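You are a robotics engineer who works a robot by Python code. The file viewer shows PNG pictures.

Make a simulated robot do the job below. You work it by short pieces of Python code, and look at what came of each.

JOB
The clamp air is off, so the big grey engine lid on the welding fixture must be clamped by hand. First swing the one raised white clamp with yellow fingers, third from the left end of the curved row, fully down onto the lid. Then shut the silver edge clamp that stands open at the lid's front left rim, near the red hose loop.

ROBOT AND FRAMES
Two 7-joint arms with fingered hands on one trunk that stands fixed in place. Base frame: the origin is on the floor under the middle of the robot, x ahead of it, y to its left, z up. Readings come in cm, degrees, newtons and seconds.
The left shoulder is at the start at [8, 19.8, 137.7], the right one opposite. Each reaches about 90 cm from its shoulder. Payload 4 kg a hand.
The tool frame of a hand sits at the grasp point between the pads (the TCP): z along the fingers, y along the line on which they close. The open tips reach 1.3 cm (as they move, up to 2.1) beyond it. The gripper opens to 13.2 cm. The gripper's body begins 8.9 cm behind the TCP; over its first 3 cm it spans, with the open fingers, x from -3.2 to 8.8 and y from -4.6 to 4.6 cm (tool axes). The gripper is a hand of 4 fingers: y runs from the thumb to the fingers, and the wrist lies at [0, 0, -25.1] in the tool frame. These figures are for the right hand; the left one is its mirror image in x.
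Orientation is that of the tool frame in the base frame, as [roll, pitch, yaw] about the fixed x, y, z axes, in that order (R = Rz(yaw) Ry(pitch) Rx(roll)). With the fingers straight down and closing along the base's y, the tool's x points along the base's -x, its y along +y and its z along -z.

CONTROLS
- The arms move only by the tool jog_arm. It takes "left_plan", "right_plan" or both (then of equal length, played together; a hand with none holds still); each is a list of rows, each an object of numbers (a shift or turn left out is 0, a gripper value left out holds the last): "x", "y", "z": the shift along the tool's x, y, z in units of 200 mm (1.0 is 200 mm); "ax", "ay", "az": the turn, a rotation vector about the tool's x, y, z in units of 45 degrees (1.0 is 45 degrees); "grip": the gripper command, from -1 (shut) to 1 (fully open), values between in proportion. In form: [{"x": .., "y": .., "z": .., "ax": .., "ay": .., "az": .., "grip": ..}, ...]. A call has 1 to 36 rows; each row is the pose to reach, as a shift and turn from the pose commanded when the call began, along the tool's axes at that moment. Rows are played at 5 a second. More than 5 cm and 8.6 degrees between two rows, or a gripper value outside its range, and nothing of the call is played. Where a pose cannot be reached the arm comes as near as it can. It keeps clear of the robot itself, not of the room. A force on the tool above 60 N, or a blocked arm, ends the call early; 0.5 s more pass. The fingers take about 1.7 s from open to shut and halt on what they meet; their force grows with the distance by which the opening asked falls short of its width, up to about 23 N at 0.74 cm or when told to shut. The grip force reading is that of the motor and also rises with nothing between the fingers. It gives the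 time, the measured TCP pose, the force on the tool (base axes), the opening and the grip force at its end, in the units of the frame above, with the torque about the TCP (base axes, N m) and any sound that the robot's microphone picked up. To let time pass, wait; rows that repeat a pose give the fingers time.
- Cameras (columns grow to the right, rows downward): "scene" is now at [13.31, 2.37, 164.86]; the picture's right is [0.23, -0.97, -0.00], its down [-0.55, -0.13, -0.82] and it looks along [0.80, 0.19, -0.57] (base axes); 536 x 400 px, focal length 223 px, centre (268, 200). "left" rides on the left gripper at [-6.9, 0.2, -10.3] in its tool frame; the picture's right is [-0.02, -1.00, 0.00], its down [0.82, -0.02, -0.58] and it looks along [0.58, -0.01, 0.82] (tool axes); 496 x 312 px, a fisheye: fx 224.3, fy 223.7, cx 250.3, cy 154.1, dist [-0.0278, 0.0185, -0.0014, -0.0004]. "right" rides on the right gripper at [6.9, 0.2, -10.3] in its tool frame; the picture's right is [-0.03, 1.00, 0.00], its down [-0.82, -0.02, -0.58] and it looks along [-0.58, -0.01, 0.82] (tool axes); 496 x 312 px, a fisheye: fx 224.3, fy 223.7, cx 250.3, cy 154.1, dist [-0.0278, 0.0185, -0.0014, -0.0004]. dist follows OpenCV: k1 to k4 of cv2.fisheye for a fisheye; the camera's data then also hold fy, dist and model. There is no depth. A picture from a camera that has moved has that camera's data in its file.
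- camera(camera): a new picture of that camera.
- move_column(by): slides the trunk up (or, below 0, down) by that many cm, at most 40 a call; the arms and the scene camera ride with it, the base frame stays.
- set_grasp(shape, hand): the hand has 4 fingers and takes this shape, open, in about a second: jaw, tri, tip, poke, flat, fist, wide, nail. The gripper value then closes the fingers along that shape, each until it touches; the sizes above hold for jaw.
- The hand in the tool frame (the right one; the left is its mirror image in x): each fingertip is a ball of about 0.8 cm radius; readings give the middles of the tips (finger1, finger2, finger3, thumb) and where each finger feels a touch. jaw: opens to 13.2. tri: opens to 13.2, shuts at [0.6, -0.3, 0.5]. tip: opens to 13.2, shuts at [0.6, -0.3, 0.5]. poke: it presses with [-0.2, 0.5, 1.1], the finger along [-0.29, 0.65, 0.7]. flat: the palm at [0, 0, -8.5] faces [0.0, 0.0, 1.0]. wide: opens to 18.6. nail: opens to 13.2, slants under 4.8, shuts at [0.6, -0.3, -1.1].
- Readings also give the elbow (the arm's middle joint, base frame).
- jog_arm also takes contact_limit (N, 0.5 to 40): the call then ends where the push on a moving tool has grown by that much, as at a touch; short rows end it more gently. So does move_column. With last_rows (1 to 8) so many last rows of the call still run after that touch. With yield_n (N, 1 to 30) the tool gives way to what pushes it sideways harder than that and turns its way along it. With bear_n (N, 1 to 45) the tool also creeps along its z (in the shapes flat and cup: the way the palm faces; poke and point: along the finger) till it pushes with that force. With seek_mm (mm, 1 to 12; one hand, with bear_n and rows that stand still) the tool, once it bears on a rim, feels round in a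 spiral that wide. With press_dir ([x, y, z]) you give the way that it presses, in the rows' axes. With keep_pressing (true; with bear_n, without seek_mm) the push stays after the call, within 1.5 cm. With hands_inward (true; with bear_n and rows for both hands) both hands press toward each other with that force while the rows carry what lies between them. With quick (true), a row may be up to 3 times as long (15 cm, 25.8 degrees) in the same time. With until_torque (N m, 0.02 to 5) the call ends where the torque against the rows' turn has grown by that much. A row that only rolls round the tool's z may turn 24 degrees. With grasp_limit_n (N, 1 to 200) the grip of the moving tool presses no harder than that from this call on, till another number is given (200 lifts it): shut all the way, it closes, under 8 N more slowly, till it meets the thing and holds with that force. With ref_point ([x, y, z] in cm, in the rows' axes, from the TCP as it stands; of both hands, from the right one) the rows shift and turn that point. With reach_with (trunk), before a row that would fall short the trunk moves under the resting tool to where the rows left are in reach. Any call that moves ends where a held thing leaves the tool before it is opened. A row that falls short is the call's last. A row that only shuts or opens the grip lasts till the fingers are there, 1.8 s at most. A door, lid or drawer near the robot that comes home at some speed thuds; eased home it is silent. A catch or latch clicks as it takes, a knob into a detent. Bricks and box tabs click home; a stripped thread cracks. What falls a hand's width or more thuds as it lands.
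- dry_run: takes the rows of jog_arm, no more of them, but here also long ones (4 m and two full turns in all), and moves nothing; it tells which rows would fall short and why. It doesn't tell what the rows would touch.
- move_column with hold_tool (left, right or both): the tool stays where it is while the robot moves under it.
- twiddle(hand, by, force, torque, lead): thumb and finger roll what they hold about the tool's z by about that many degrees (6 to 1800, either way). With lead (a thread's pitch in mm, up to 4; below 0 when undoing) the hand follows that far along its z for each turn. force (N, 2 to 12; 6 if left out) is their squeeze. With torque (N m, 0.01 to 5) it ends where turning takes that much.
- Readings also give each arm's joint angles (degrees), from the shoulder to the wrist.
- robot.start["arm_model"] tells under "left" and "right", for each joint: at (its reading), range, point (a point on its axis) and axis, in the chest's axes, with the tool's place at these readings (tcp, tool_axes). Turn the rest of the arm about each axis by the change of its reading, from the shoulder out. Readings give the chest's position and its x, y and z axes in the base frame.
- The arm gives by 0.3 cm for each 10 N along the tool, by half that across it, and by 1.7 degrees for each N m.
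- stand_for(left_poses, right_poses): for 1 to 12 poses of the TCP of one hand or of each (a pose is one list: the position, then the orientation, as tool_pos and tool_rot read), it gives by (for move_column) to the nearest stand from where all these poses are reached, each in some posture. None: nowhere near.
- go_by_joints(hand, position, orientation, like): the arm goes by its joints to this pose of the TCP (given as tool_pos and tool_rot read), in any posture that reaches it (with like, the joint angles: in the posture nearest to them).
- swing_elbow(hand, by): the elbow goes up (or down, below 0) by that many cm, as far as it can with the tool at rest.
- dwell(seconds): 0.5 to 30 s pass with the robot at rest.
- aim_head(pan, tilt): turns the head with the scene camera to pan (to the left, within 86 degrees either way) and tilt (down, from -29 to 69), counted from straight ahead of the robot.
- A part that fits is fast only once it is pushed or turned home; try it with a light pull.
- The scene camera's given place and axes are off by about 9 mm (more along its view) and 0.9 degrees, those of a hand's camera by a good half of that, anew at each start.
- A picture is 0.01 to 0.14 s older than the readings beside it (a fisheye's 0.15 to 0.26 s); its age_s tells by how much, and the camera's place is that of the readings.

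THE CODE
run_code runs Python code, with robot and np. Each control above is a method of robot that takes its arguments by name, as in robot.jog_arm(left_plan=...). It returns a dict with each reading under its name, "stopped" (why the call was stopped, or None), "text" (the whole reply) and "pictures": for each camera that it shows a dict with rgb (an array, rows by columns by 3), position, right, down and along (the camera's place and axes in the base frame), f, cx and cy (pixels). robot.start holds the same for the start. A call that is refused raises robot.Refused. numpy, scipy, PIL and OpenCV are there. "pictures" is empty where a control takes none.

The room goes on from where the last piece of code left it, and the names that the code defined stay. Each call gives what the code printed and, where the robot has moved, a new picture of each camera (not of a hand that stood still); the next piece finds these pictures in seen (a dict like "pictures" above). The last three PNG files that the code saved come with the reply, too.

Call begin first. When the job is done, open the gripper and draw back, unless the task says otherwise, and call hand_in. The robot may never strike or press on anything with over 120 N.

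Request:
begin()

```text
The code runs in /workdir/runs/start0.
time: 0.0
left_tool_pos: [68.13, 19.9, 127.42]
left_tool_rot: [179.9, 0.1, -180.0]
left_contact_force: [-0.1, -0.3, 0.1]
left_ft_torque: [-0.01, 0.03, 0.01]
left_opening: 13.2
left_grasp_force: 0.0
left_shape: jaw
left_fingertips: [[-1.7, 7.51, 0.56], [1.77, 7.39, 0.5], [1.77, -7.41, 0.53], [-1.83, -7.35, 0.46]]
left_joint angles: [0.0, 75.9, 37.3, 1.4, 63.4, -152.0, 153.4]
left_elbow: [38.3, 19.97, 143.72]
right_tool_pos: [66.41, -4.89, 110.32]
right_tool_rot: [-180.0, 0.0, -180.0]
right_contact_force: [-0.2, 0.8, 0.8]
right_ft_torque: [0.01, -0.01, -0.04]
right_opening: 13.18
right_grasp_force: 0.0
right_shape: jaw
right_fingertips: [[1.81, 7.41, 0.33], [-1.79, 7.4, 0.48], [-1.78, -7.36, 0.47], [1.78, -7.39, 0.45]]
right_joint angles: [-14.4, 64.6, -7.8, 61.7, 104.5, 165.2, 29.0]
right_elbow: [38.22, -12.14, 123.99]
trunk travel left (down, up): [-78.6, 5.4]
chest position: [0.61, 0.08, 137.59]
chest axes: [[1.0, 0.0, -0.0041], [0.0, 1.0, -0.0005], [0.0041, 0.0005, 1.0]]
head pan, tilt: [13.4, 34.3]
at 0 s; pictures: scene, right, left
```

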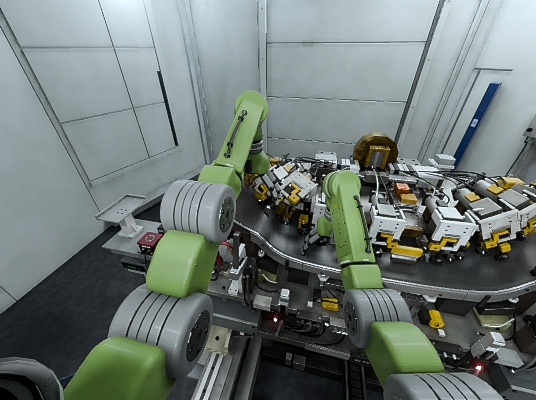

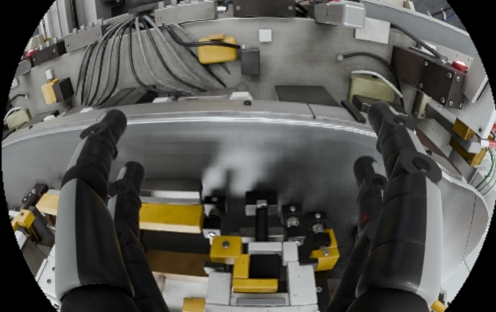

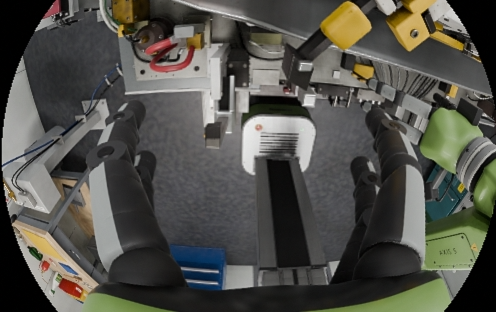

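```python
from PIL import Image
import numpy as np, cv2
S=robot.start
print(S.keys())
for k,p in S['pictures'].items():
    print(k,{a:(b if a!='rgb' else b.shape) for a,b in p.items()})
print(S['arm_model'])
def big(p,name,box=None,s=3):
    im=Image.fromarray(p['rgb'].astype(np.uint8))
    if box: im=im.crop(box)
    im=im.resize((int(im.width*s),int(im.height*s)),Image.LANCZOS)
    im.save(name)
big(S['pictures']['scene'],'a.png',(180,110,536,400),4)
big(S['pictures']['left'],'b.png',None,3)
big(S['pictures']['right'],'c.png',None,3)
```

```text
dict_keys(['stopped', 'text', 'time', 'left_tool_pos', 'left_tool_rot', 'left_contact_force', 'left_ft_torque', 'left_opening', 'left_grasp_force', 'left_shape', 'left_fingertips', 'left_joint angles', 'left_elbow', 'right_tool_pos', 'right_tool_rot', 'right_contact_force', 'right_ft_torque', 'right_opening', 'right_grasp_force', 'right_shape', 'right_fingertips', 'right_joint angles', 'right_elbow', 'trunk travel left (down, up)', 'chest position', 'chest axes', 'head pan, tilt', 'pictures', 'arm_model'])
scene {'position': array([ 13.31,   2.37, 164.86]), 'right': array([ 2.317e-01, -9.728e-01, -5.000e-04]), 'down': array([-0.552 , -0.1311, -0.8235]), 'along': array([ 0.801 ,  0.191 , -0.5673]), 'f': 222.7, 'cx': 268.0, 'cy': 200.0, 'age_s': 0.053, 'rgb': (400, 536, 3)}
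right {'position': array([ 59.45,  -4.58, 120.64]), 'right': array([ 2.650e-02,  9.997e-01, -2.000e-04]), 'down': array([ 0.8165, -0.0215,  0.577 ]), 'along': array([ 0.5768, -0.0155, -0.8168]), 'f': 224.3, 'cx': 250.3, 'cy': 154.1, 'fy': 223.7, 'dist': array([-0.0278,  0.0185, -0.0014, -0.0004]), 'model': 'fisheye', 'age_s': 0.19, 'rgb': (312, 496, 3)}
left {'position': array([ 75.03,  20.01, 137.92]), 'right': array([ 2.510e-02, -9.997e-01, -5.000e-04]), 'down': array([-0.8165, -0.0209,  0.5769]), 'along': array([-0.5768, -0.014 , -0.8167]), 'f': 224.3, 'cx': 250.3, 'cy': 154.1, 'fy': 223.7, 'dist': array([-0.0278,  0.0185, -0.0014, -0.0004]), 'model': 'fisheye', 'age_s': 0.231, 'rgb': (312, 496, 3)}
{'left': {'at': [0.0, 75.93, 37.31, 1.38, 63.41, -151.99, 153.41], 'range': [[-107.0, 107.0], [-66.0, 124.0], [-26.0, 95.0], [2.0, 147.0], [-164.0, 164.0], [-164.0, 164.0], [-172.0, 172.0]], 'point': [[7.39, 19.68, 10.06], [7.44, 19.68, 0.06], [23.74, 19.69, -3.96], [37.71, 19.68, 6.03], [48.09, 19.68, 6.87], [66.91, 19.68, 15.59], [66.98, 19.69, 8.59]], 'axis': [[-0.0041, -0.0005, 1.0], [0.0, -1.0, -0.0005], [0.0, -1.0, -0.0005], [0.0, -1.0, -0.0005], [-0.9074, 0.0002, -0.4202], [-0.7792, -0.3879, 0.4923], [-0.0092, -0.0019, 1.0]], 'slides': [False, False, False, False, False, False, False], 'tcp': [67.15, 19.73, -9.55], 'tool_axes': [[-1.0, 0.0007, -0.0092], [0.0007, 1.0, 0.0019], [0.0092, 0.0019, -1.0]]}, 'right': {'at': [-14.43, 64.62, -7.78, 61.73, 104.49, 165.23, 28.95], 'range': [[-107.0, 107.0], [-66.0, 124.0], [-26.0, 95.0], [2.0, 147.0], [-164.0, 164.0], [-164.0, 164.0], [-172.0, 172.0]], 'point': [[7.39, -19.83, 10.04], [7.44, -19.82, 0.04], [22.16, -16.04, -7.1], [37.71, -12.04, -13.21], [47.68, -9.48, -11.66], [65.28, -4.94, -1.67], [65.34, -4.94, -8.67]], 'axis':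 [[0.0041, 0.0005, -1.0], [0.2491, -0.9685, 0.0005], [0.2491, -0.9685, 0.0005], [0.2491, -0.9685, 0.0005], [0.8486, 0.2186, 0.4817], [0.7617, 0.4194, -0.4939], [0.0078, 0.0009, -1.0]], 'slides': [False, False, False, False, False, False, False], 'tcp': [65.48, -4.92, -26.8], 'tool_axes': [[-1.0, 0.0003, -0.0078], [0.0003, 1.0, 0.0009], [0.0078, 0.0009, -1.0]]}}
at 0 s; pictures: a.png, b.png, c.png
```

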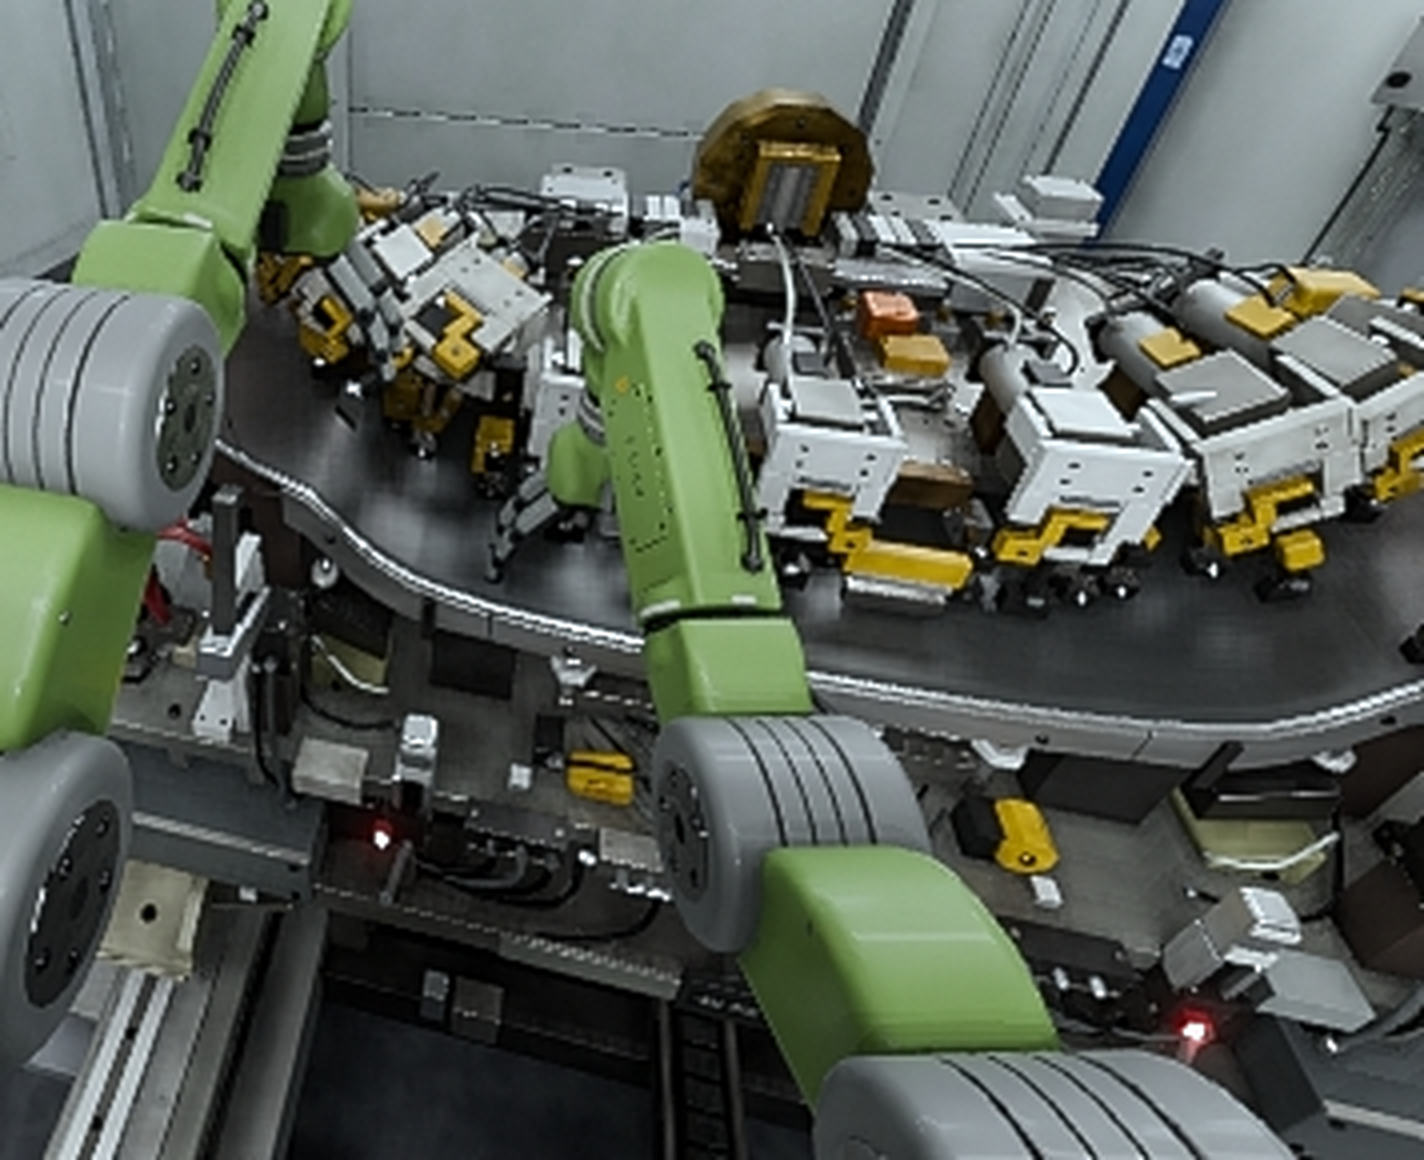

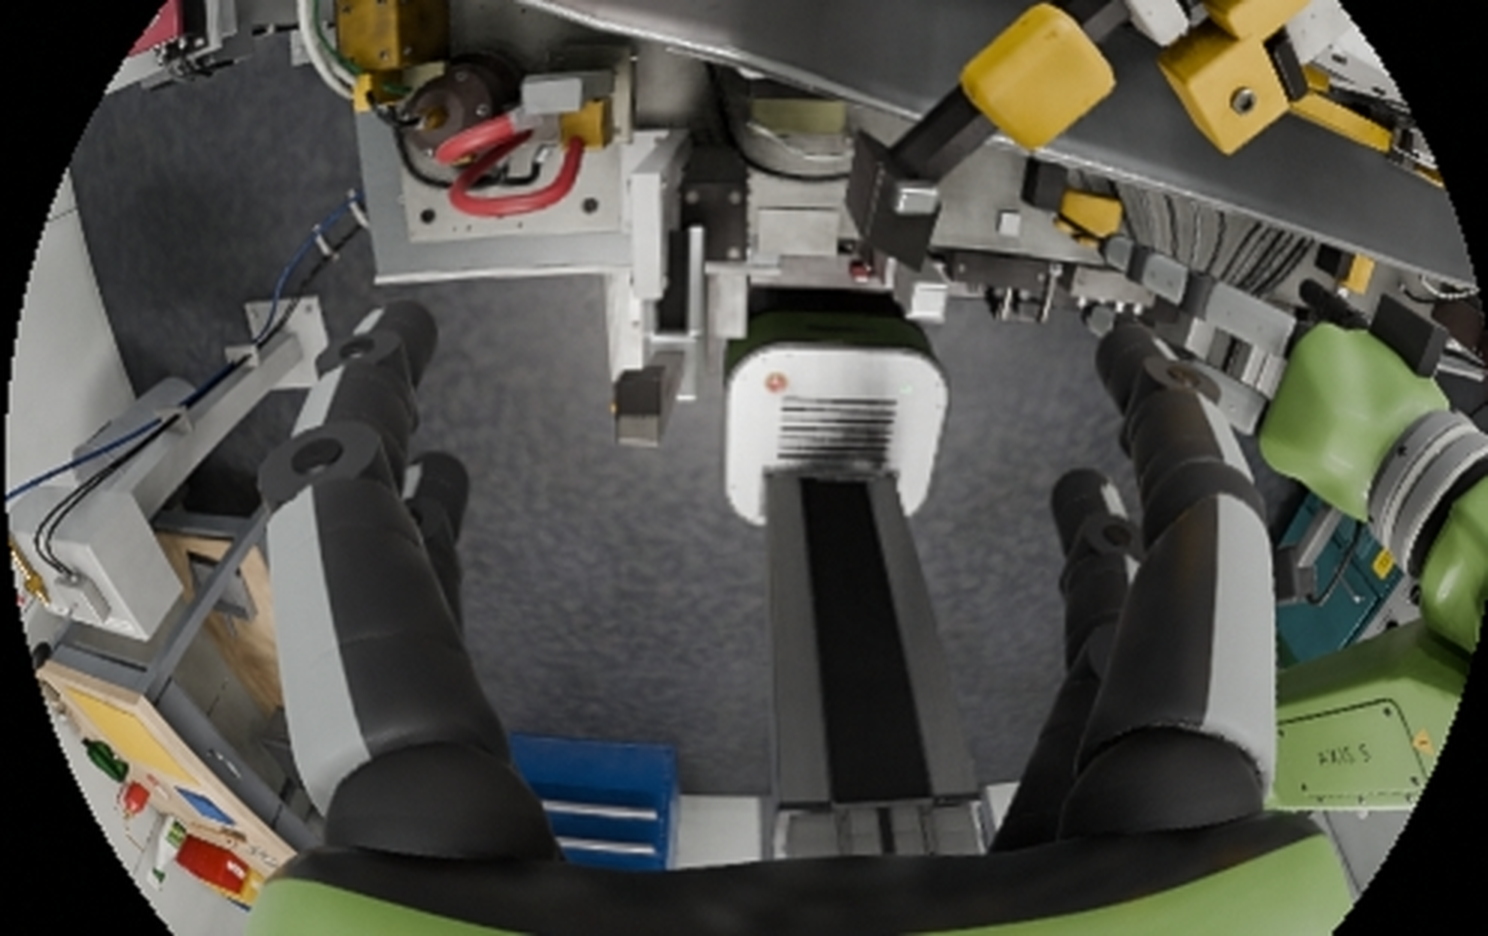

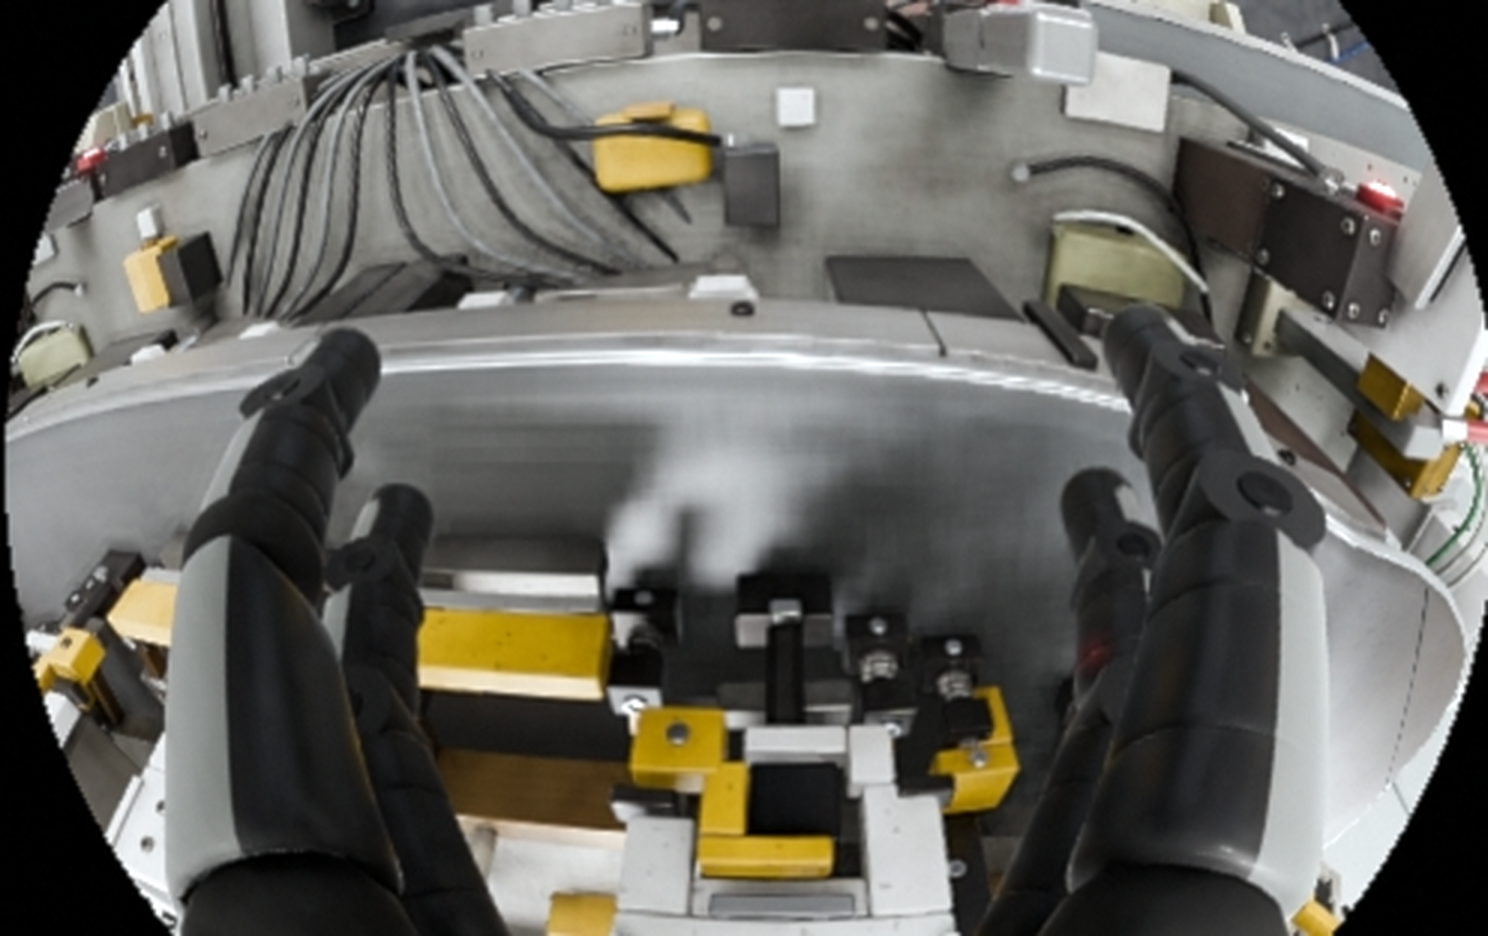

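```python
from scipy.spatial.transform import Rotation as Rot, Slerp
import json
state={'r':S}
def Rm(rpy): return Rot.from_euler('xyz',rpy,degrees=True).as_matrix()
def rpy(R): return Rot.from_matrix(R).as_euler('xyz',degrees=True)
def upd(r):
    state['r']=r; return r
def pose(h):
    r=state['r']; return np.array(r[h+'_tool_pos'],float), Rm(r[h+'_tool_rot'])
def rows_for(h,way,step=3.0,astep=6.0,grip=None):
    p0,R0=pose(h); pp,Rp=p0,R0; rows=[]
    for p,R in way:
        p=np.array(p,float); R=Rp if R is None else R
        rv=Rot.from_matrix(Rp.T@R).as_rotvec()
        n=max(1,int(np.ceil(max(np.linalg.norm(p-pp)/step,np.degrees(np.linalg.norm(rv))/astep))))
        for i in range(1,n+1):
            pi=pp+(p-pp)*i/n; Ri=Rp@Rot.from_rotvec(rv*i/n).as_matrix()
            d=R0.T@(pi-p0)/20; a=np.degrees(Rot.from_matrix(R0.T@Ri).as_rotvec())/45
            row=dict(x=float(d[0]),y=float(d[1]),z=float(d[2]),ax=float(a[0]),ay=float(a[1]),az=float(a[2]))
            if grip is not None: row['grip']=grip
            rows.append(row)
        pp,Rp=p,R
    return rows
def brief(r,h):
    print('t',r['time'],'stopped',r['stopped'],'|',h,r[h+'_tool_pos'],r[h+'_tool_rot'],'F',r[h+'_contact_force'],'T',r[h+'_ft_torque'],'open',r[h+'_opening'],'J',r[h+'_joint angles'],'elb',r[h+'_elbow'])
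    for l in r['text'].split('\n'):
        if any(w in l.lower() for w in ['sound','click','thud','touch','short','heard']): print('   ',l)
def dry(h,way,**k):
    r=robot.dry_run(**{h+'_plan':rows_for(h,way,**k)}); print(r['text']); return r
def go(h,way,step=3.0,astep=6.0,grip=None,**k):
    rows=rows_for(h,way,step,astep,grip)
    assert len(rows)<=36,len(rows)
    r=upd(robot.jog_arm(**{h+'_plan':rows},**k)); brief(r,h); return r
def ray(p,u,v):
    if p.get('model')=='fisheye':
        K=np.array([[p['f'],0,p['cx']],[0,p['fy'],p['cy']],[0,0,1]])
        xd=(u-p['cx'])/p['f']; yd=(v-p['cy'])/p['fy']; td=np.hypot(xd,yd); t=td; k=p['dist']
        for _ in range(20): t=td/(1+k[0]*t**2+k[1]*t**4+k[2]*t**6+k[3]*t**8)
        s=np.sin(t)/max(td,1e-9); d=np.array([xd*s,yd*s,np.cos(t)])
    else:
        d=np.array([(u-p['cx'])/p['f'],(v-p['cy'])/p['f'],1])
    d=d[0]*p['right']+d[1]*p['down']+d[2]*p['along']
    return np.array(p['position'],float),d/np.linalg.norm(d)
def proj(p,X):
    X=np.array(X,float)-p['position']; x,y,z=X@p['right'],X@p['down'],X@p['along']
    if p.get('model')=='fisheye':
        r=np.hypot(x,y); t=np.arctan2(r,z); k=p['dist']; td=t*(1+k[0]*t**2+k[1]*t**4+k[2]*t**6+k[3]*t**8)
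        return np.stack([p['cx']+p['f']*td*x/np.maximum(r,1e-9),p['cy']+p['fy']*td*y/np.maximum(r,1e-9)],-1)
    return np.stack([p['cx']+p['f']*x/z,p['cy']+p['f']*y/z],-1)
def tri(*obs):
    A=np.zeros((3,3));b=np.zeros(3);rs=[]
    for p,u,v in obs:
        o,d=ray(p,u,v);M=np.eye(3)-np.outer(d,d);A+=M;b+=M@o;rs.append((o,M))
    X=np.linalg.solve(A,b)
    return X.round(1),[round(float(np.linalg.norm(M@(X-o))),2) for o,M in rs]
P={'s0':S['pictures']['scene'],'l0':S['pictures']['left'],'r0':S['pictures']['right']}
# black pad of raised clamp
print('pad bolt',tri((P['s0'],180+352/4,110+388/4),(P['l0'],915/3,195/3)))
print('yellow block',tri((P['s0'],180+455/4,110+352/4),(P['l0'],1240/3,100/3)))
print('edge clamp top',tri((P['s0'],180+228/4,110+492/4),(P['l0'],640/3,425/3)))
print('silver2',tri((P['s0'],180+420/4,110+730/4),(P['l0'],928/3,300/3),(P['r0'],1062/3,45/3)))
print('white cube',tri((P['s0'],180+519/4,110+772/4),(P['l0'],1010/3,222/3),(P['r0'],797/3,105/3)))
dry('right',[([62,-8,125],None),([50,-30,130],None)])
```

```text
pad bolt (array([ 71.5,  16. , 120.9]), [0.27, 0.27])
yellow block (array([ 75.9,   8.1, 123.1]), [0.31, 0.31])
edge clamp top (array([ 61.5,  23.9, 116.5]), [0.01, 0.01])
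silver2 (array([58.6,  7.3, 94.9]), [0.13, 0.26, 0.33])
white cube (array([62.7, -2.1, 84.9]), [0.26, 0.21, 0.42])
right hand would fall short: row 6, 7, 8, 9, 10, 11, 12, 13, 14, 15 (row 6: joint 4, 6 at its end (1 is at the shoulder); short by 1.2 cm and 0.0 degrees; no clear posture reaches the last pose from here; with reach_with the robot looks for a place from which the rows are in reach)
right fingertips at the last pose, as now bent (base frame): [[47.8, -22.6, 129.6], [51.4, -22.6, 129.6], [51.4, -37.4, 129.6], [47.8, -37.4, 129.6]]
at 0 s; pictures: scene
```

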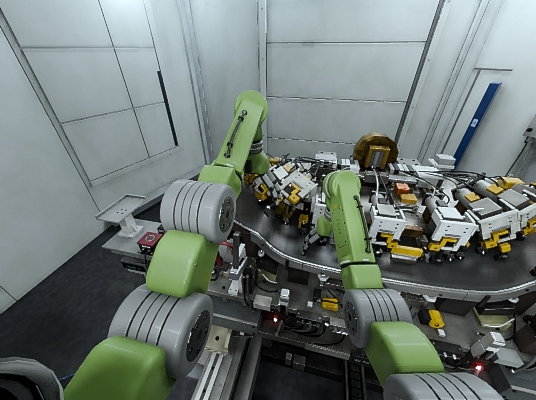

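```python
AM=S['arm_model']
def chest():
    r=state['r']; return np.array(r['chest position']),np.array(r['chest axes']).T
def fk(h,q,full=False,dz=0):
    m=AM[h]; R=np.eye(3); t=np.zeros(3); pts=[]
    for i in range(7):
        a=np.array(m['axis'][i]);a=a/np.linalg.norm(a);p=np.array(m['point'][i])
        pts.append(R@p+t)
        Ri=Rot.from_rotvec(a*np.radians(q[i]-m['at'][i])).as_matrix()
        t=t+R@(p-Ri@p); R=R@Ri
    c,C=chest(); c=c+[0,0,dz]
    pos=C@(R@np.array(m['tcp'])+t)+c; Rt=C@R@np.array(m['tool_axes']).T
    if full: return pos,Rt,[C@p+c for p in pts]
    return pos,Rt
for h in ['left','right']:
    p,R,pts=fk(h,S[h+'_joint angles'],True); print(p.round(1),rpy(R).round(1),np.round(pts,1).tolist())
from scipy.optimize import least_squares
def ik(h,p,R,q0=None,dz=0,margin=2):
    rg=np.array(AM[h]['range']); lo,hi=rg[:,0]+margin,rg[:,1]-margin
    if q0 is None: q0=state['r'][h+'_joint angles']
    q0=np.clip(q0,lo+.01,hi-.01)
    def f(q):
        a,B=fk(h,q,dz=dz); return np.r_[a-p,np.degrees(Rot.from_matrix(B@R.T).as_rotvec())*.3,(q-q0)*0.001]
    s=least_squares(f,q0,bounds=(lo,hi),max_nfev=60); return s.x.round(1),round(float(np.linalg.norm(s.fun[:6])),2)
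RD=Rm([180,0,180])
for p in [[62,-8,120],[58,-30,120],[50,-45,120],[45,-55,120],[35,-60,120]]:
    print(p,ik('right',np.array(p,float),RD))
dry('right',[([63,-6,120],None),([58,-25,121],None),([45,-50,121],None)])
```

```text
[ 67.7  19.8 127.7] [179.9   0.3 179.9] [[8.0, 19.8, 147.6], [8.1, 19.8, 137.6], [24.3, 19.8, 133.5], [38.3, 19.8, 143.4], [48.7, 19.8, 144.2], [67.6, 19.8, 152.9], [67.6, 19.8, 145.9]]
[ 66.   -4.9 110.5] [-180.     0.2  179.9] [[8.0, -19.7, 147.6], [8.1, -19.7, 137.6], [22.7, -16.0, 130.4], [38.3, -12.0, 124.2], [48.2, -9.4, 125.7], [65.9, -4.9, 135.6], [65.9, -4.9, 128.6]]
[62, -8, 120] (array([-12.3,  44. ,  64.2,   9.4, 107.6, 162. ,  29.8]), 0.0)
[58, -30, 120] (array([ 11.6,  29.8,  85.1,   4. , 107.6, 162. ,   6. ]), 0.44)
[50, -45, 120] (array([ 31. ,  22.8,  93. ,   4. , 107.6, 162. , -13.5]), 0.84)
[45, -55, 120] (array([ 43.6,  30.1,  84.8,   4. , 107.6, 162. , -26.1]), 0.42)
[35, -60, 120] (array([ 56.2,  22.7,  93. ,   4. , 107.6, 162. , -38.6]), 1.15)
right hand would fall short: row 9, 10, 11, 12, 13, 14, 15, 16, 17, 18, 19, 20, 21 (row 9: joint 4, 6 at its end (1 is at the shoulder); short by 1.0 cm and 0.0 degrees; the last pose is in reach with the trunk moved by 5.0 cm; with reach_with the robot looks for a place from which the rows are in reach)
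right fingertips at the last pose, as now bent (base frame): [[42.8, -42.6, 120.6], [46.4, -42.6, 120.6], [46.4, -57.4, 120.6], [42.8, -57.4, 120.6]]
at 0 s; pictures: scene
```

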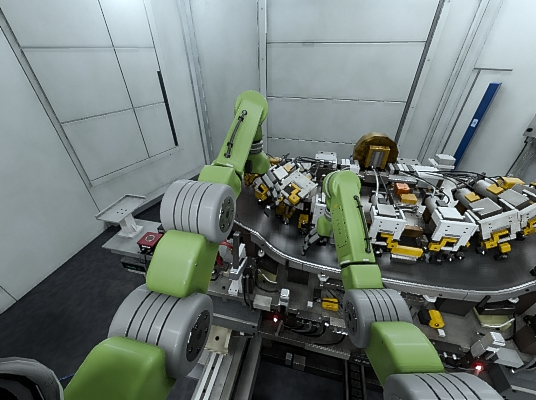

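```python
r=upd(robot.move_column(by=5)); brief(r,'left'); brief(r,'right')
def tool(z,x):
    z=np.array(z,float);z/=np.linalg.norm(z);x=np.array(x,float);x-=z*(x@z);x/=np.linalg.norm(x)
    return np.stack([x,np.cross(z,x),z],1)
def Rz(a): return Rot.from_euler('z',a,degrees=True).as_matrix()
def Ry(a): return Rot.from_euler('y',a,degrees=True).as_matrix()
def Rx(a): return Rot.from_euler('x',a,degrees=True).as_matrix()
R1=Ry(-20)@RD
print(R1[:,2])
for p in [[60,-20,125],[55,-30,125],[50,-45,125],[45,-55,122]]:
    print(p,ik('right',np.array(p,float),R1))
dry('right',[([63,-6,122],None),([58,-20,125],R1),([50,-45,125],Rz(-20)@R1)])
```

```text
t 1.2 stopped None | left [68.26, 19.83, 132.54] [180.0, 0.0, 180.0] F [-0.5, 0.1, 0.6] T [0.0, 0.02, 0.0] open 13.2 J [0.0, 76.4, 36.7, 1.5, 63.6, -152.1, 153.6] elb [38.31, 19.94, 148.35]
t 1.2 stopped None | right [66.33, -4.87, 115.32] [-180.0, -0.1, -180.0] F [0.6, -0.4, 0.0] T [0.0, -0.02, 0.0] open 13.18 J [-14.5, 64.0, -6.2, 60.7, 104.2, 165.6, 28.7] elb [38.05, -12.14, 129.02]
[ 3.42020143e-01  1.22464680e-16 -9.39692621e-01]
[60, -20, 125] (array([  0.4,  10.3,  76.1,  51.2, 107.7, 162. ,  17.3]), 0.0)
[55, -30, 125] (array([ 15.1,  -2.5,  90.5,  49.1, 113.3, 162. ,   6. ]), 0.0)
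[50, -45, 125] (array([ 37.3,   2.6,  89.1,  42.6, 121.1, 162. , -11.7]), 0.0)
[45, -55, 122] (array([ 51.3,  10. ,  75. ,  46.5, 125.1, 162. , -23.7]), 0.0)
every row is in reach
right fingertips at the last pose, as now bent (base frame): [[50.8, -37.6, 124.0], [53.9, -38.7, 125.2], [48.9, -52.7, 125.2], [45.7, -51.5, 124.0]]
at 1 s; pictures: scene, right, left
```

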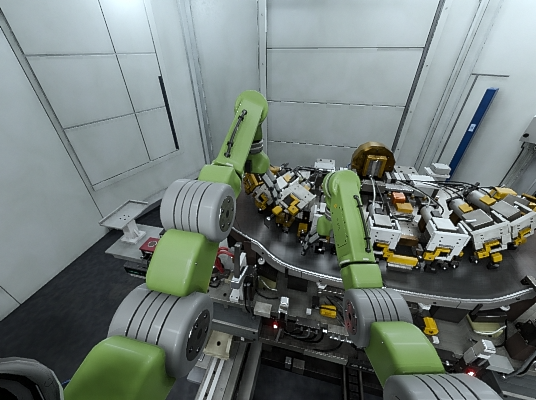

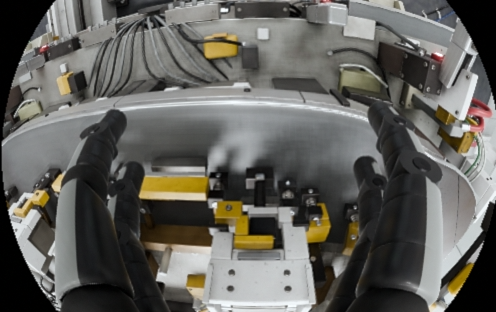

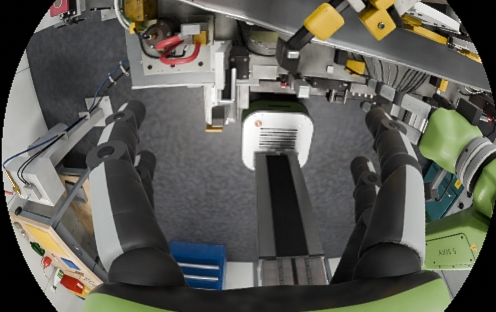

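```python
P['s1'],P['l1'],P['r1']=seen['scene'],seen['left'],seen['right']
r=go('right',[([63,-6,122],None),([58,-20,125],R1),([50,-45,125],Rz(-20)@R1)],contact_limit=None) if False else go('right',[([63,-6,122],None),([58,-20,125],R1),([50,-45,125],Rz(-20)@R1)])
p=robot.camera(camera='scene')['pictures']['scene'];P['s2']=p
big(p,'a.png',(200,130,420,340),6)
```

```text
t 6.4 stopped None | right [49.58, -44.92, 125.15] [179.7, 20.2, 160.0] F [-0.3, 0.1, -1.0] T [0.01, -0.03, -0.01] open 13.18 J [34.0, -1.1, 93.8, 43.8, 115.8, 159.2, 9.6] elb [21.42, -28.86, 129.26]
at 6 s; pictures: scene, right, a.png
```

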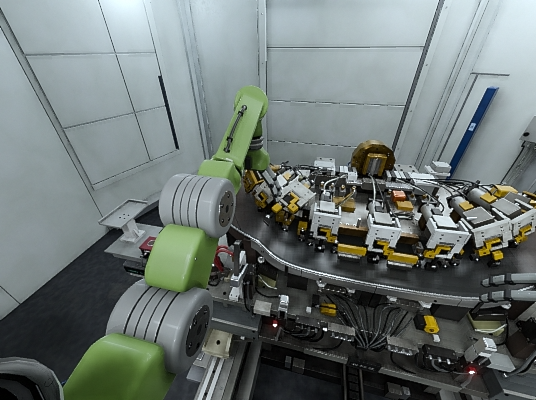

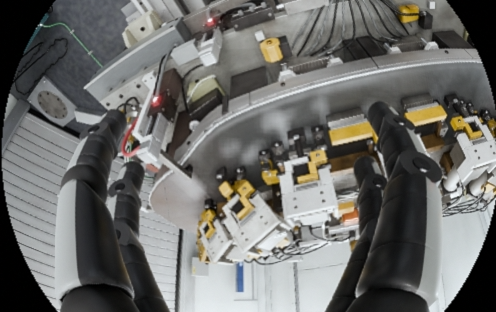

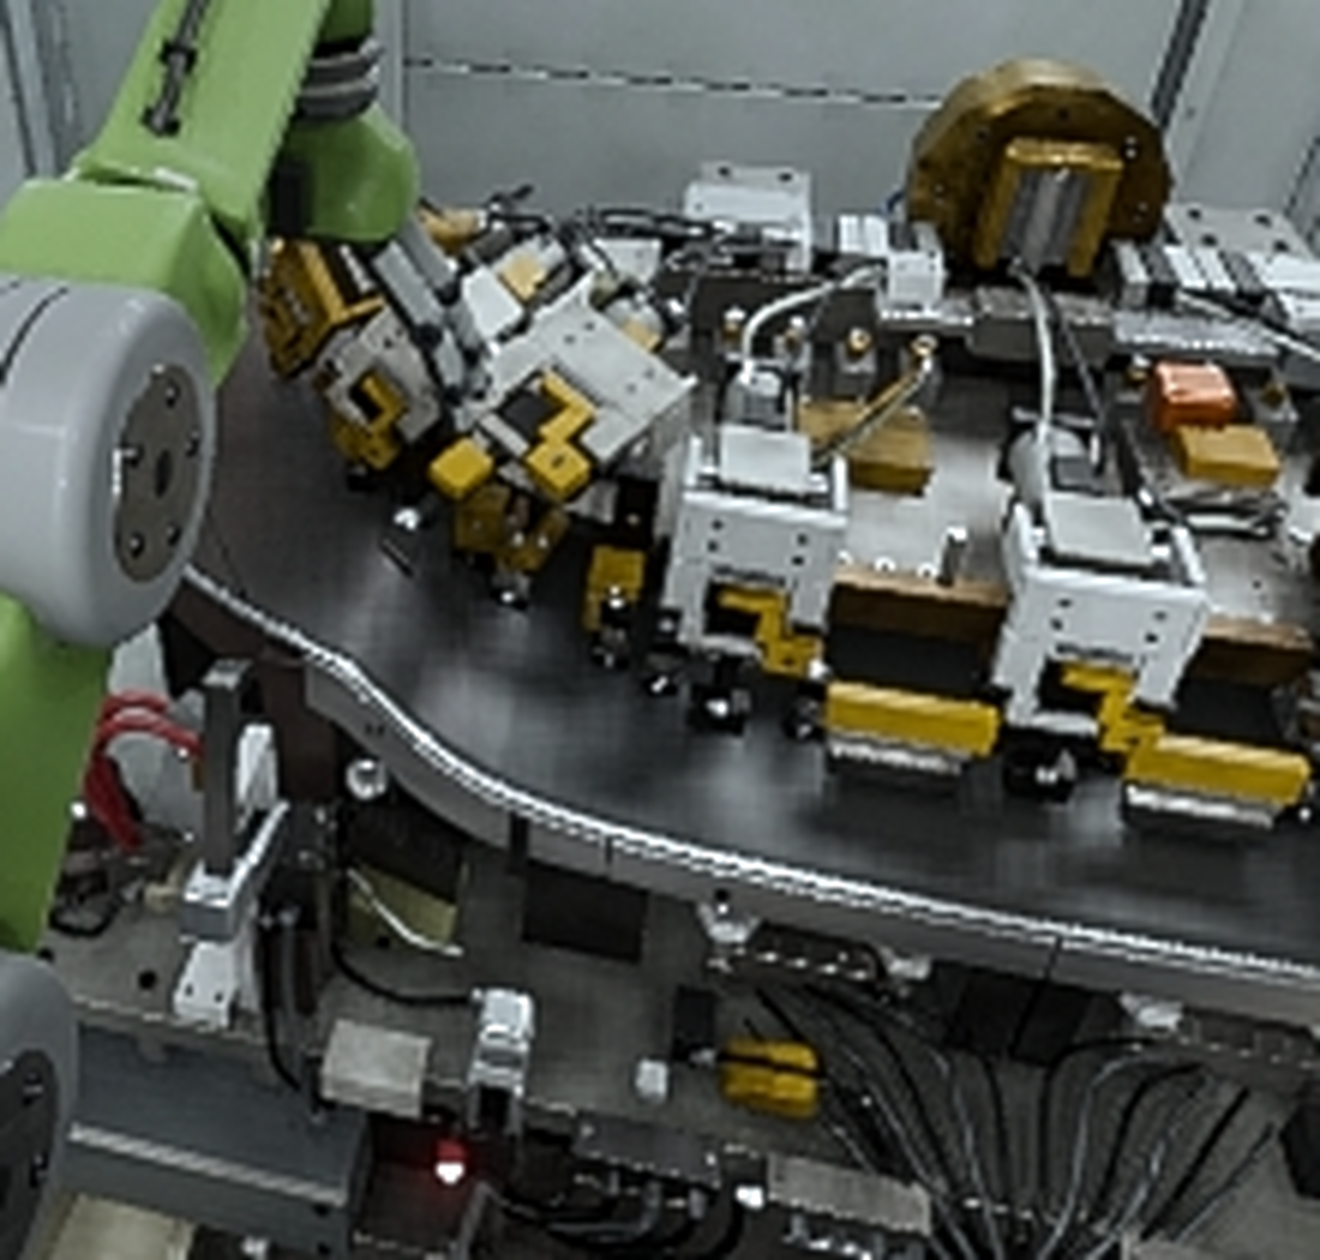

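```python
P['r2']=seen['right']
way=[([66,23,133],Rz(-20)@RD),([66,24,133],Rz(-100)@RD),([66,24,133],Rz(-179)@RD)]
dry('left',way)
RL=Rz(180)@RD
for p in [[66,24,133],[60,26,135],[55,28,135],[55,35,135]]:
  for t in [0,-15,-30]:
    print(p,t,ik('left',np.array(p,float),Rz(-20)@Ry(t)@RL,q0=[0,76,36,2,63,-152,-20]))
```

```text
left hand would fall short: row 4, 5, 6, 7, 8, 9, 10, 11, 13, 14, 15, 21, 22 (row 4: joint 4, 6 at its end (1 is at the shoulder); short by 0.5 cm and 2.0 degrees; no clear posture reaches the last pose from here; it does with the tool turned by [15.0, 0.0, 0.0] degrees about the base axes; with reach_with the robot looks for a place from which the rows are in reach)
left fingertips at the last pose, as now bent (base frame): [[64.0, 16.7, 132.3], [67.6, 16.8, 132.4], [67.3, 31.5, 132.3], [63.7, 31.5, 132.3]]
[66, 24, 133] 0 (array([   4.4,   72.3,   42. ,    4. ,   72.5, -162. ,  -42. ]), 0.48)
[66, 24, 133] -15 (array([   7.4,   49. ,   62.5,   19.2,   78.6, -160.3,  -42.2]), 0.0)
[66, 24, 133] -30 (array([  10.8,   33.7,   61.6,   47.1,   81.8, -154.1,  -44.8]), 0.0)
[60, 26, 135] 0 (array([   7.1,   41.3,   84.1,    4. ,   72.5, -162. ,  -44.6]), 3.98)
[60, 26, 135] -15 (array([  10.8,   37.8,   89.9,    4. ,   81.2, -162. ,  -43.3]), 0.31)
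[60, 26, 135] -30 (array([  15. ,   20.5,   86.2,   37.3,   90.9, -161.5,  -40.3]), 0.0)
[55, 28, 135] 0 (array([  10.2,   33.5,   93. ,    4. ,   72.5, -162. ,  -47.8]), 5.83)
[55, 28, 135] -15 (array([  15.2,   34.5,   93. ,    4. ,   84. , -162. ,  -46.2]), 4.02)
[55, 28, 135] -30 (array([  21. ,    5.9,   93. ,   49. ,   96.9, -162. ,  -41.1]), 1.88)
[55, 35, 135] 0 (array([  18.2,   33.8,   93. ,    4. ,   72.5, -162. ,  -55.7]), 4.84)
[55, 35, 135] -15 (array([  23.7,   34.5,   93. ,    4. ,   85.5, -162. ,  -53.7]), 2.38)
[55, 35, 135] -30 (array([  29.8,   14.7,   93. ,   35. ,   99.5, -162. ,  -49.2]), 0.97)
at 6 s; pictures: scene
```

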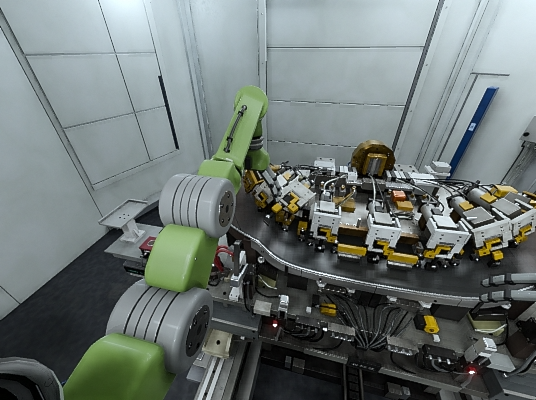

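```python
way=[([67,23,134],Ry(-15)@Rz(-20)@RD),([66,25,134],Ry(-15)@Rz(-110)@RD),([66,25,134],Ry(-15)@Rz(-200)@RD)]
d=dry('left',way,astep=7)
if 'every row' in d['text']:
    r=go('left',way,astep=7)
    p=robot.camera(camera='left')['pictures']['left'];P['l2']=p
    big(p,'a.png',None,3)
```

```text
left hand would fall short: row 28, 29, 30 (row 28: joint 4, 6 at its end (1 is at the shoulder); short by 0.2 cm and 185.0 degrees; another posture of the arm reaches the last pose; with reach_with the robot looks for a place from which the rows are in reach)
left fingertips at the last pose, as now bent (base frame): [[61.7, 18.8, 132.3], [65.0, 17.5, 133.1], [69.9, 31.5, 134.4], [66.6, 32.7, 133.6]]
at 6 s; pictures: scene
```

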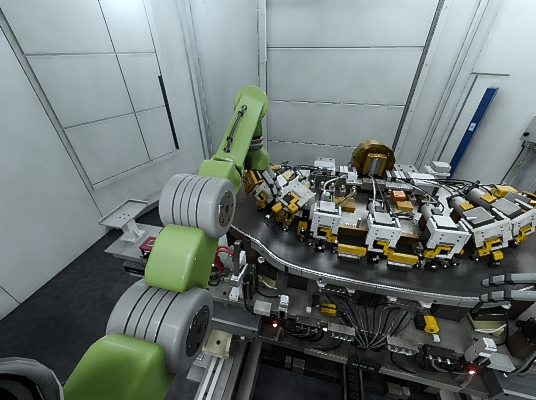

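```python
r=go('left',way[:2],astep=7)
P['l2']=robot.camera(camera='left')['pictures']['left']
d=dry('left',way[2:],astep=7)
if 'every row' in d['text']:
    r=go('left',way[2:],astep=7)
    robot.dwell(seconds=0.5)
    p=robot.camera(camera='left')['pictures']['left'];P['l3']=p
    big(p,'a.png',None,3)
big(P['l2'],'b.png',None,3)
```

```text
t 10.4 stopped None | left [65.82, 25.24, 133.74] [166.0, -5.3, 70.6] F [0.3, -1.0, 0.1] T [0.01, -0.02, -0.01] open 13.2 J [6.0, 47.1, 68.5, 15.8, 70.1, -157.8, 43.3] elb [33.71, 22.33, 140.42]
every row is in reach
left fingertips at the last pose, as now bent (base frame): [[61.9, 18.5, 132.6], [65.2, 17.3, 133.4], [70.1, 31.2, 134.7], [66.8, 32.4, 133.8]]
t 13.5 stopped None | left [66.05, 24.71, 133.88] [-175.1, -14.4, -20.5] F [0.2, 0.8, 0.1] T [0.02, 0.02, 0.0] open 13.2 J [5.9, 45.7, 67.7, 18.0, 70.1, -157.2, -46.5] elb [33.77, 22.48, 140.98]
at 14 s; pictures: scene, left, a.png, b.png
```

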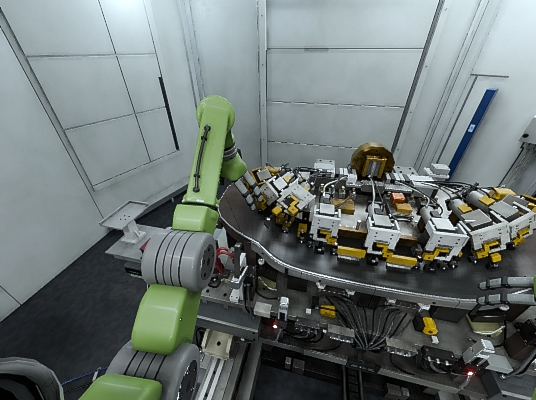

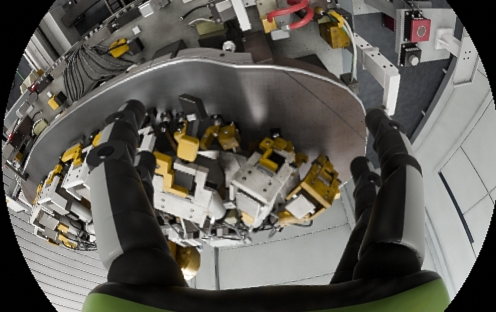

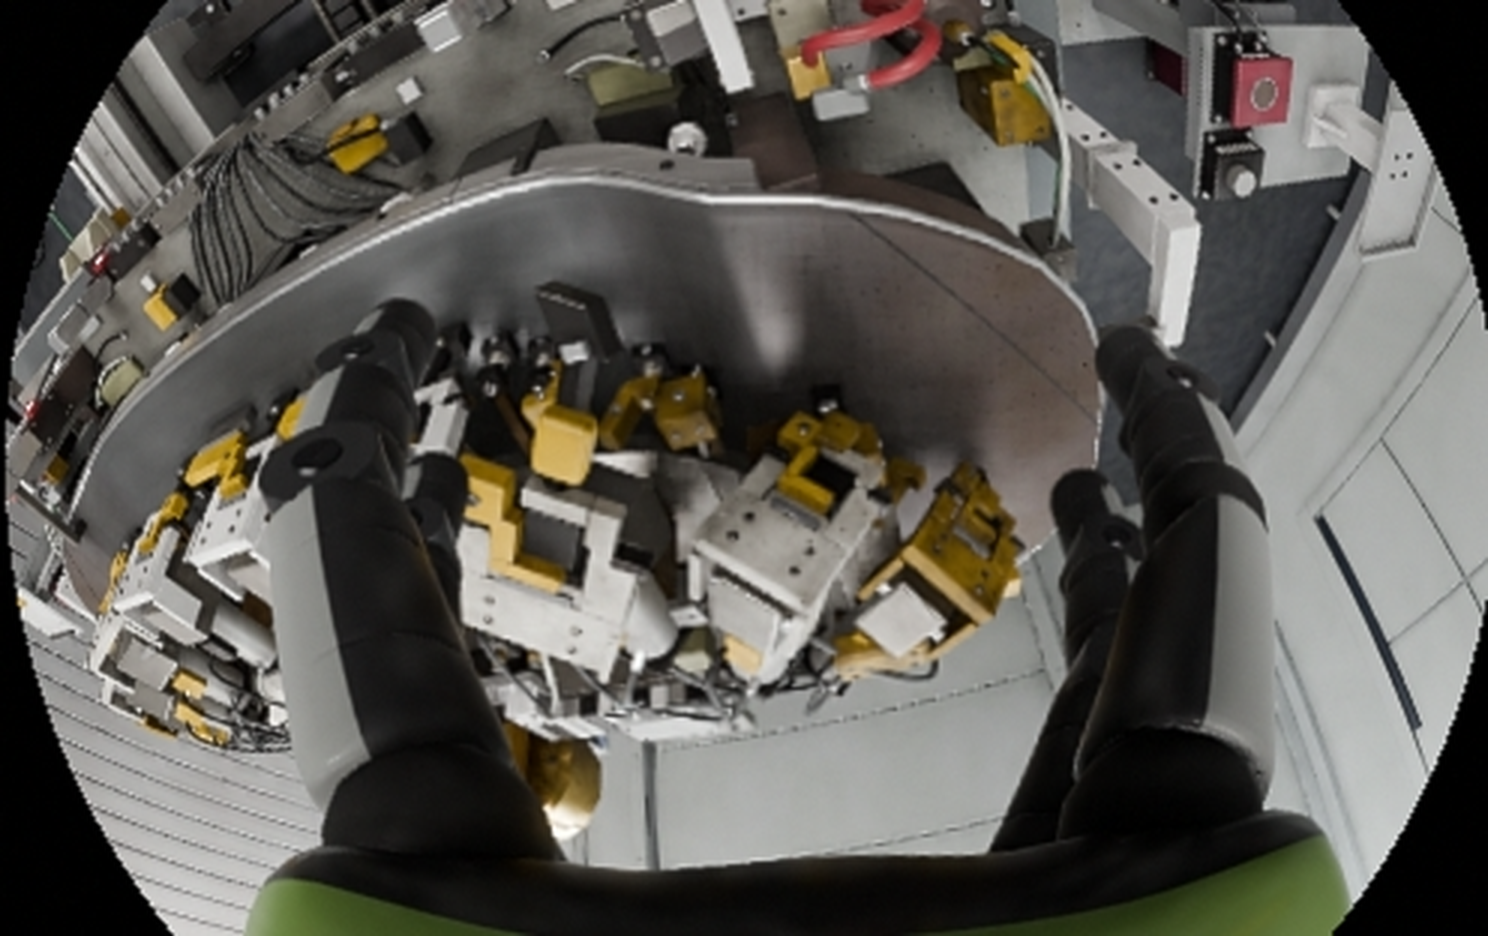

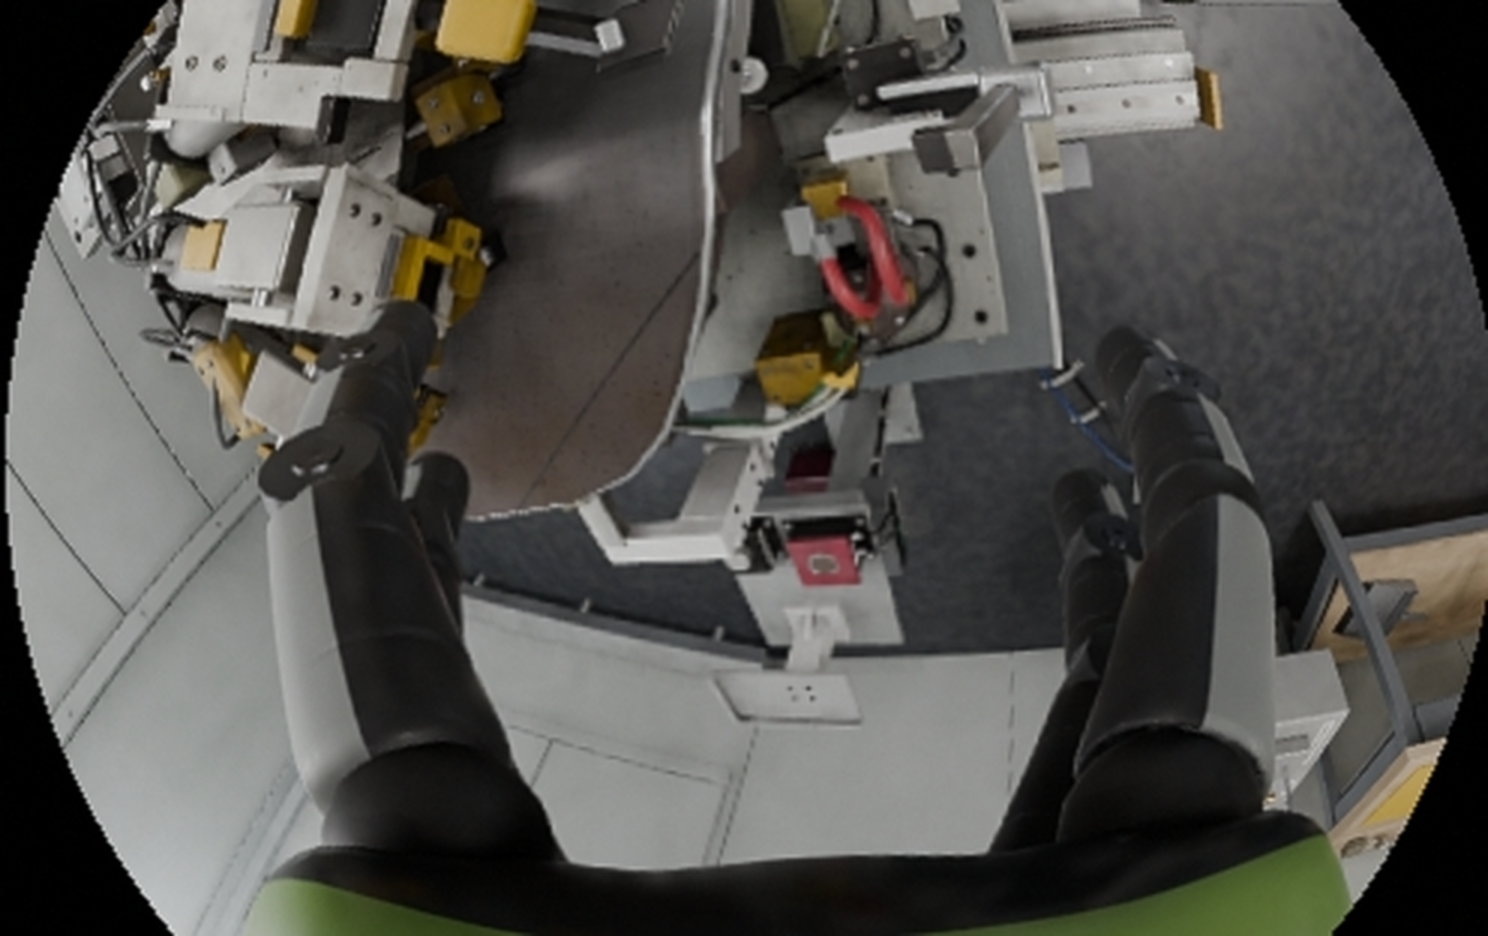

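```python
P['s3']=seen['scene']
def view(p,X,half=20,N=900,name=None,marks=None):
    X=np.array(X,float);a=X-p['position'];D=np.linalg.norm(a);a/=D
    up=np.array([0,0,1.]) if abs(a[2])<0.97 else np.array([1.,0,0])
    r=np.cross(a,up);r/=np.linalg.norm(r);d=np.cross(a,r);f=N/2*D/half
    u,v=np.meshgrid(np.arange(N)-N/2,np.arange(N)-N/2)
    W=p['position']+(u[...,None]*r+v[...,None]*d)/f+a
    m=proj(p,W).astype(np.float32)
    im=cv2.remap(p['rgb'].astype(np.uint8),m[...,0]-.5,m[...,1]-.5,cv2.INTER_CUBIC)
    q=dict(position=p['position'],right=r,down=d,along=a,f=f,cx=N/2,cy=N/2,rgb=im)
    if name:
        o=(255*(im/255.)**0.8).astype(np.uint8)
        for t in range(100,N,100):
            cv2.line(o,(t,0),(t,10),(0,255,255),1);cv2.line(o,(0,t),(10,t),(0,255,255),1)
            cv2.putText(o,str(t),(t-14,24),0,.4,(0,255,255),1);cv2.putText(o,str(t),(12,t+4),0,.4,(0,255,255),1)
        if marks is not None:
            for i,M in enumerate(marks):
                x,y=proj(q,M);cv2.circle(o,(int(x),int(y)),4,(255,0,255),1);cv2.putText(o,str(i),(int(x)+5,int(y)-5),0,.45,(255,0,255),1)
        Image.fromarray(o).save(name)
    return q
C=[80,10,120]
V={}
V['l3']=view(P['l3'],C,22,name='a.png');V['s3']=view(P['s3'],C,22,name='b.png');V['l2']=view(P['l2'],C,22,name='c.png')
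```

```text
at 14 s; pictures: a.png, b.png, c.png
```

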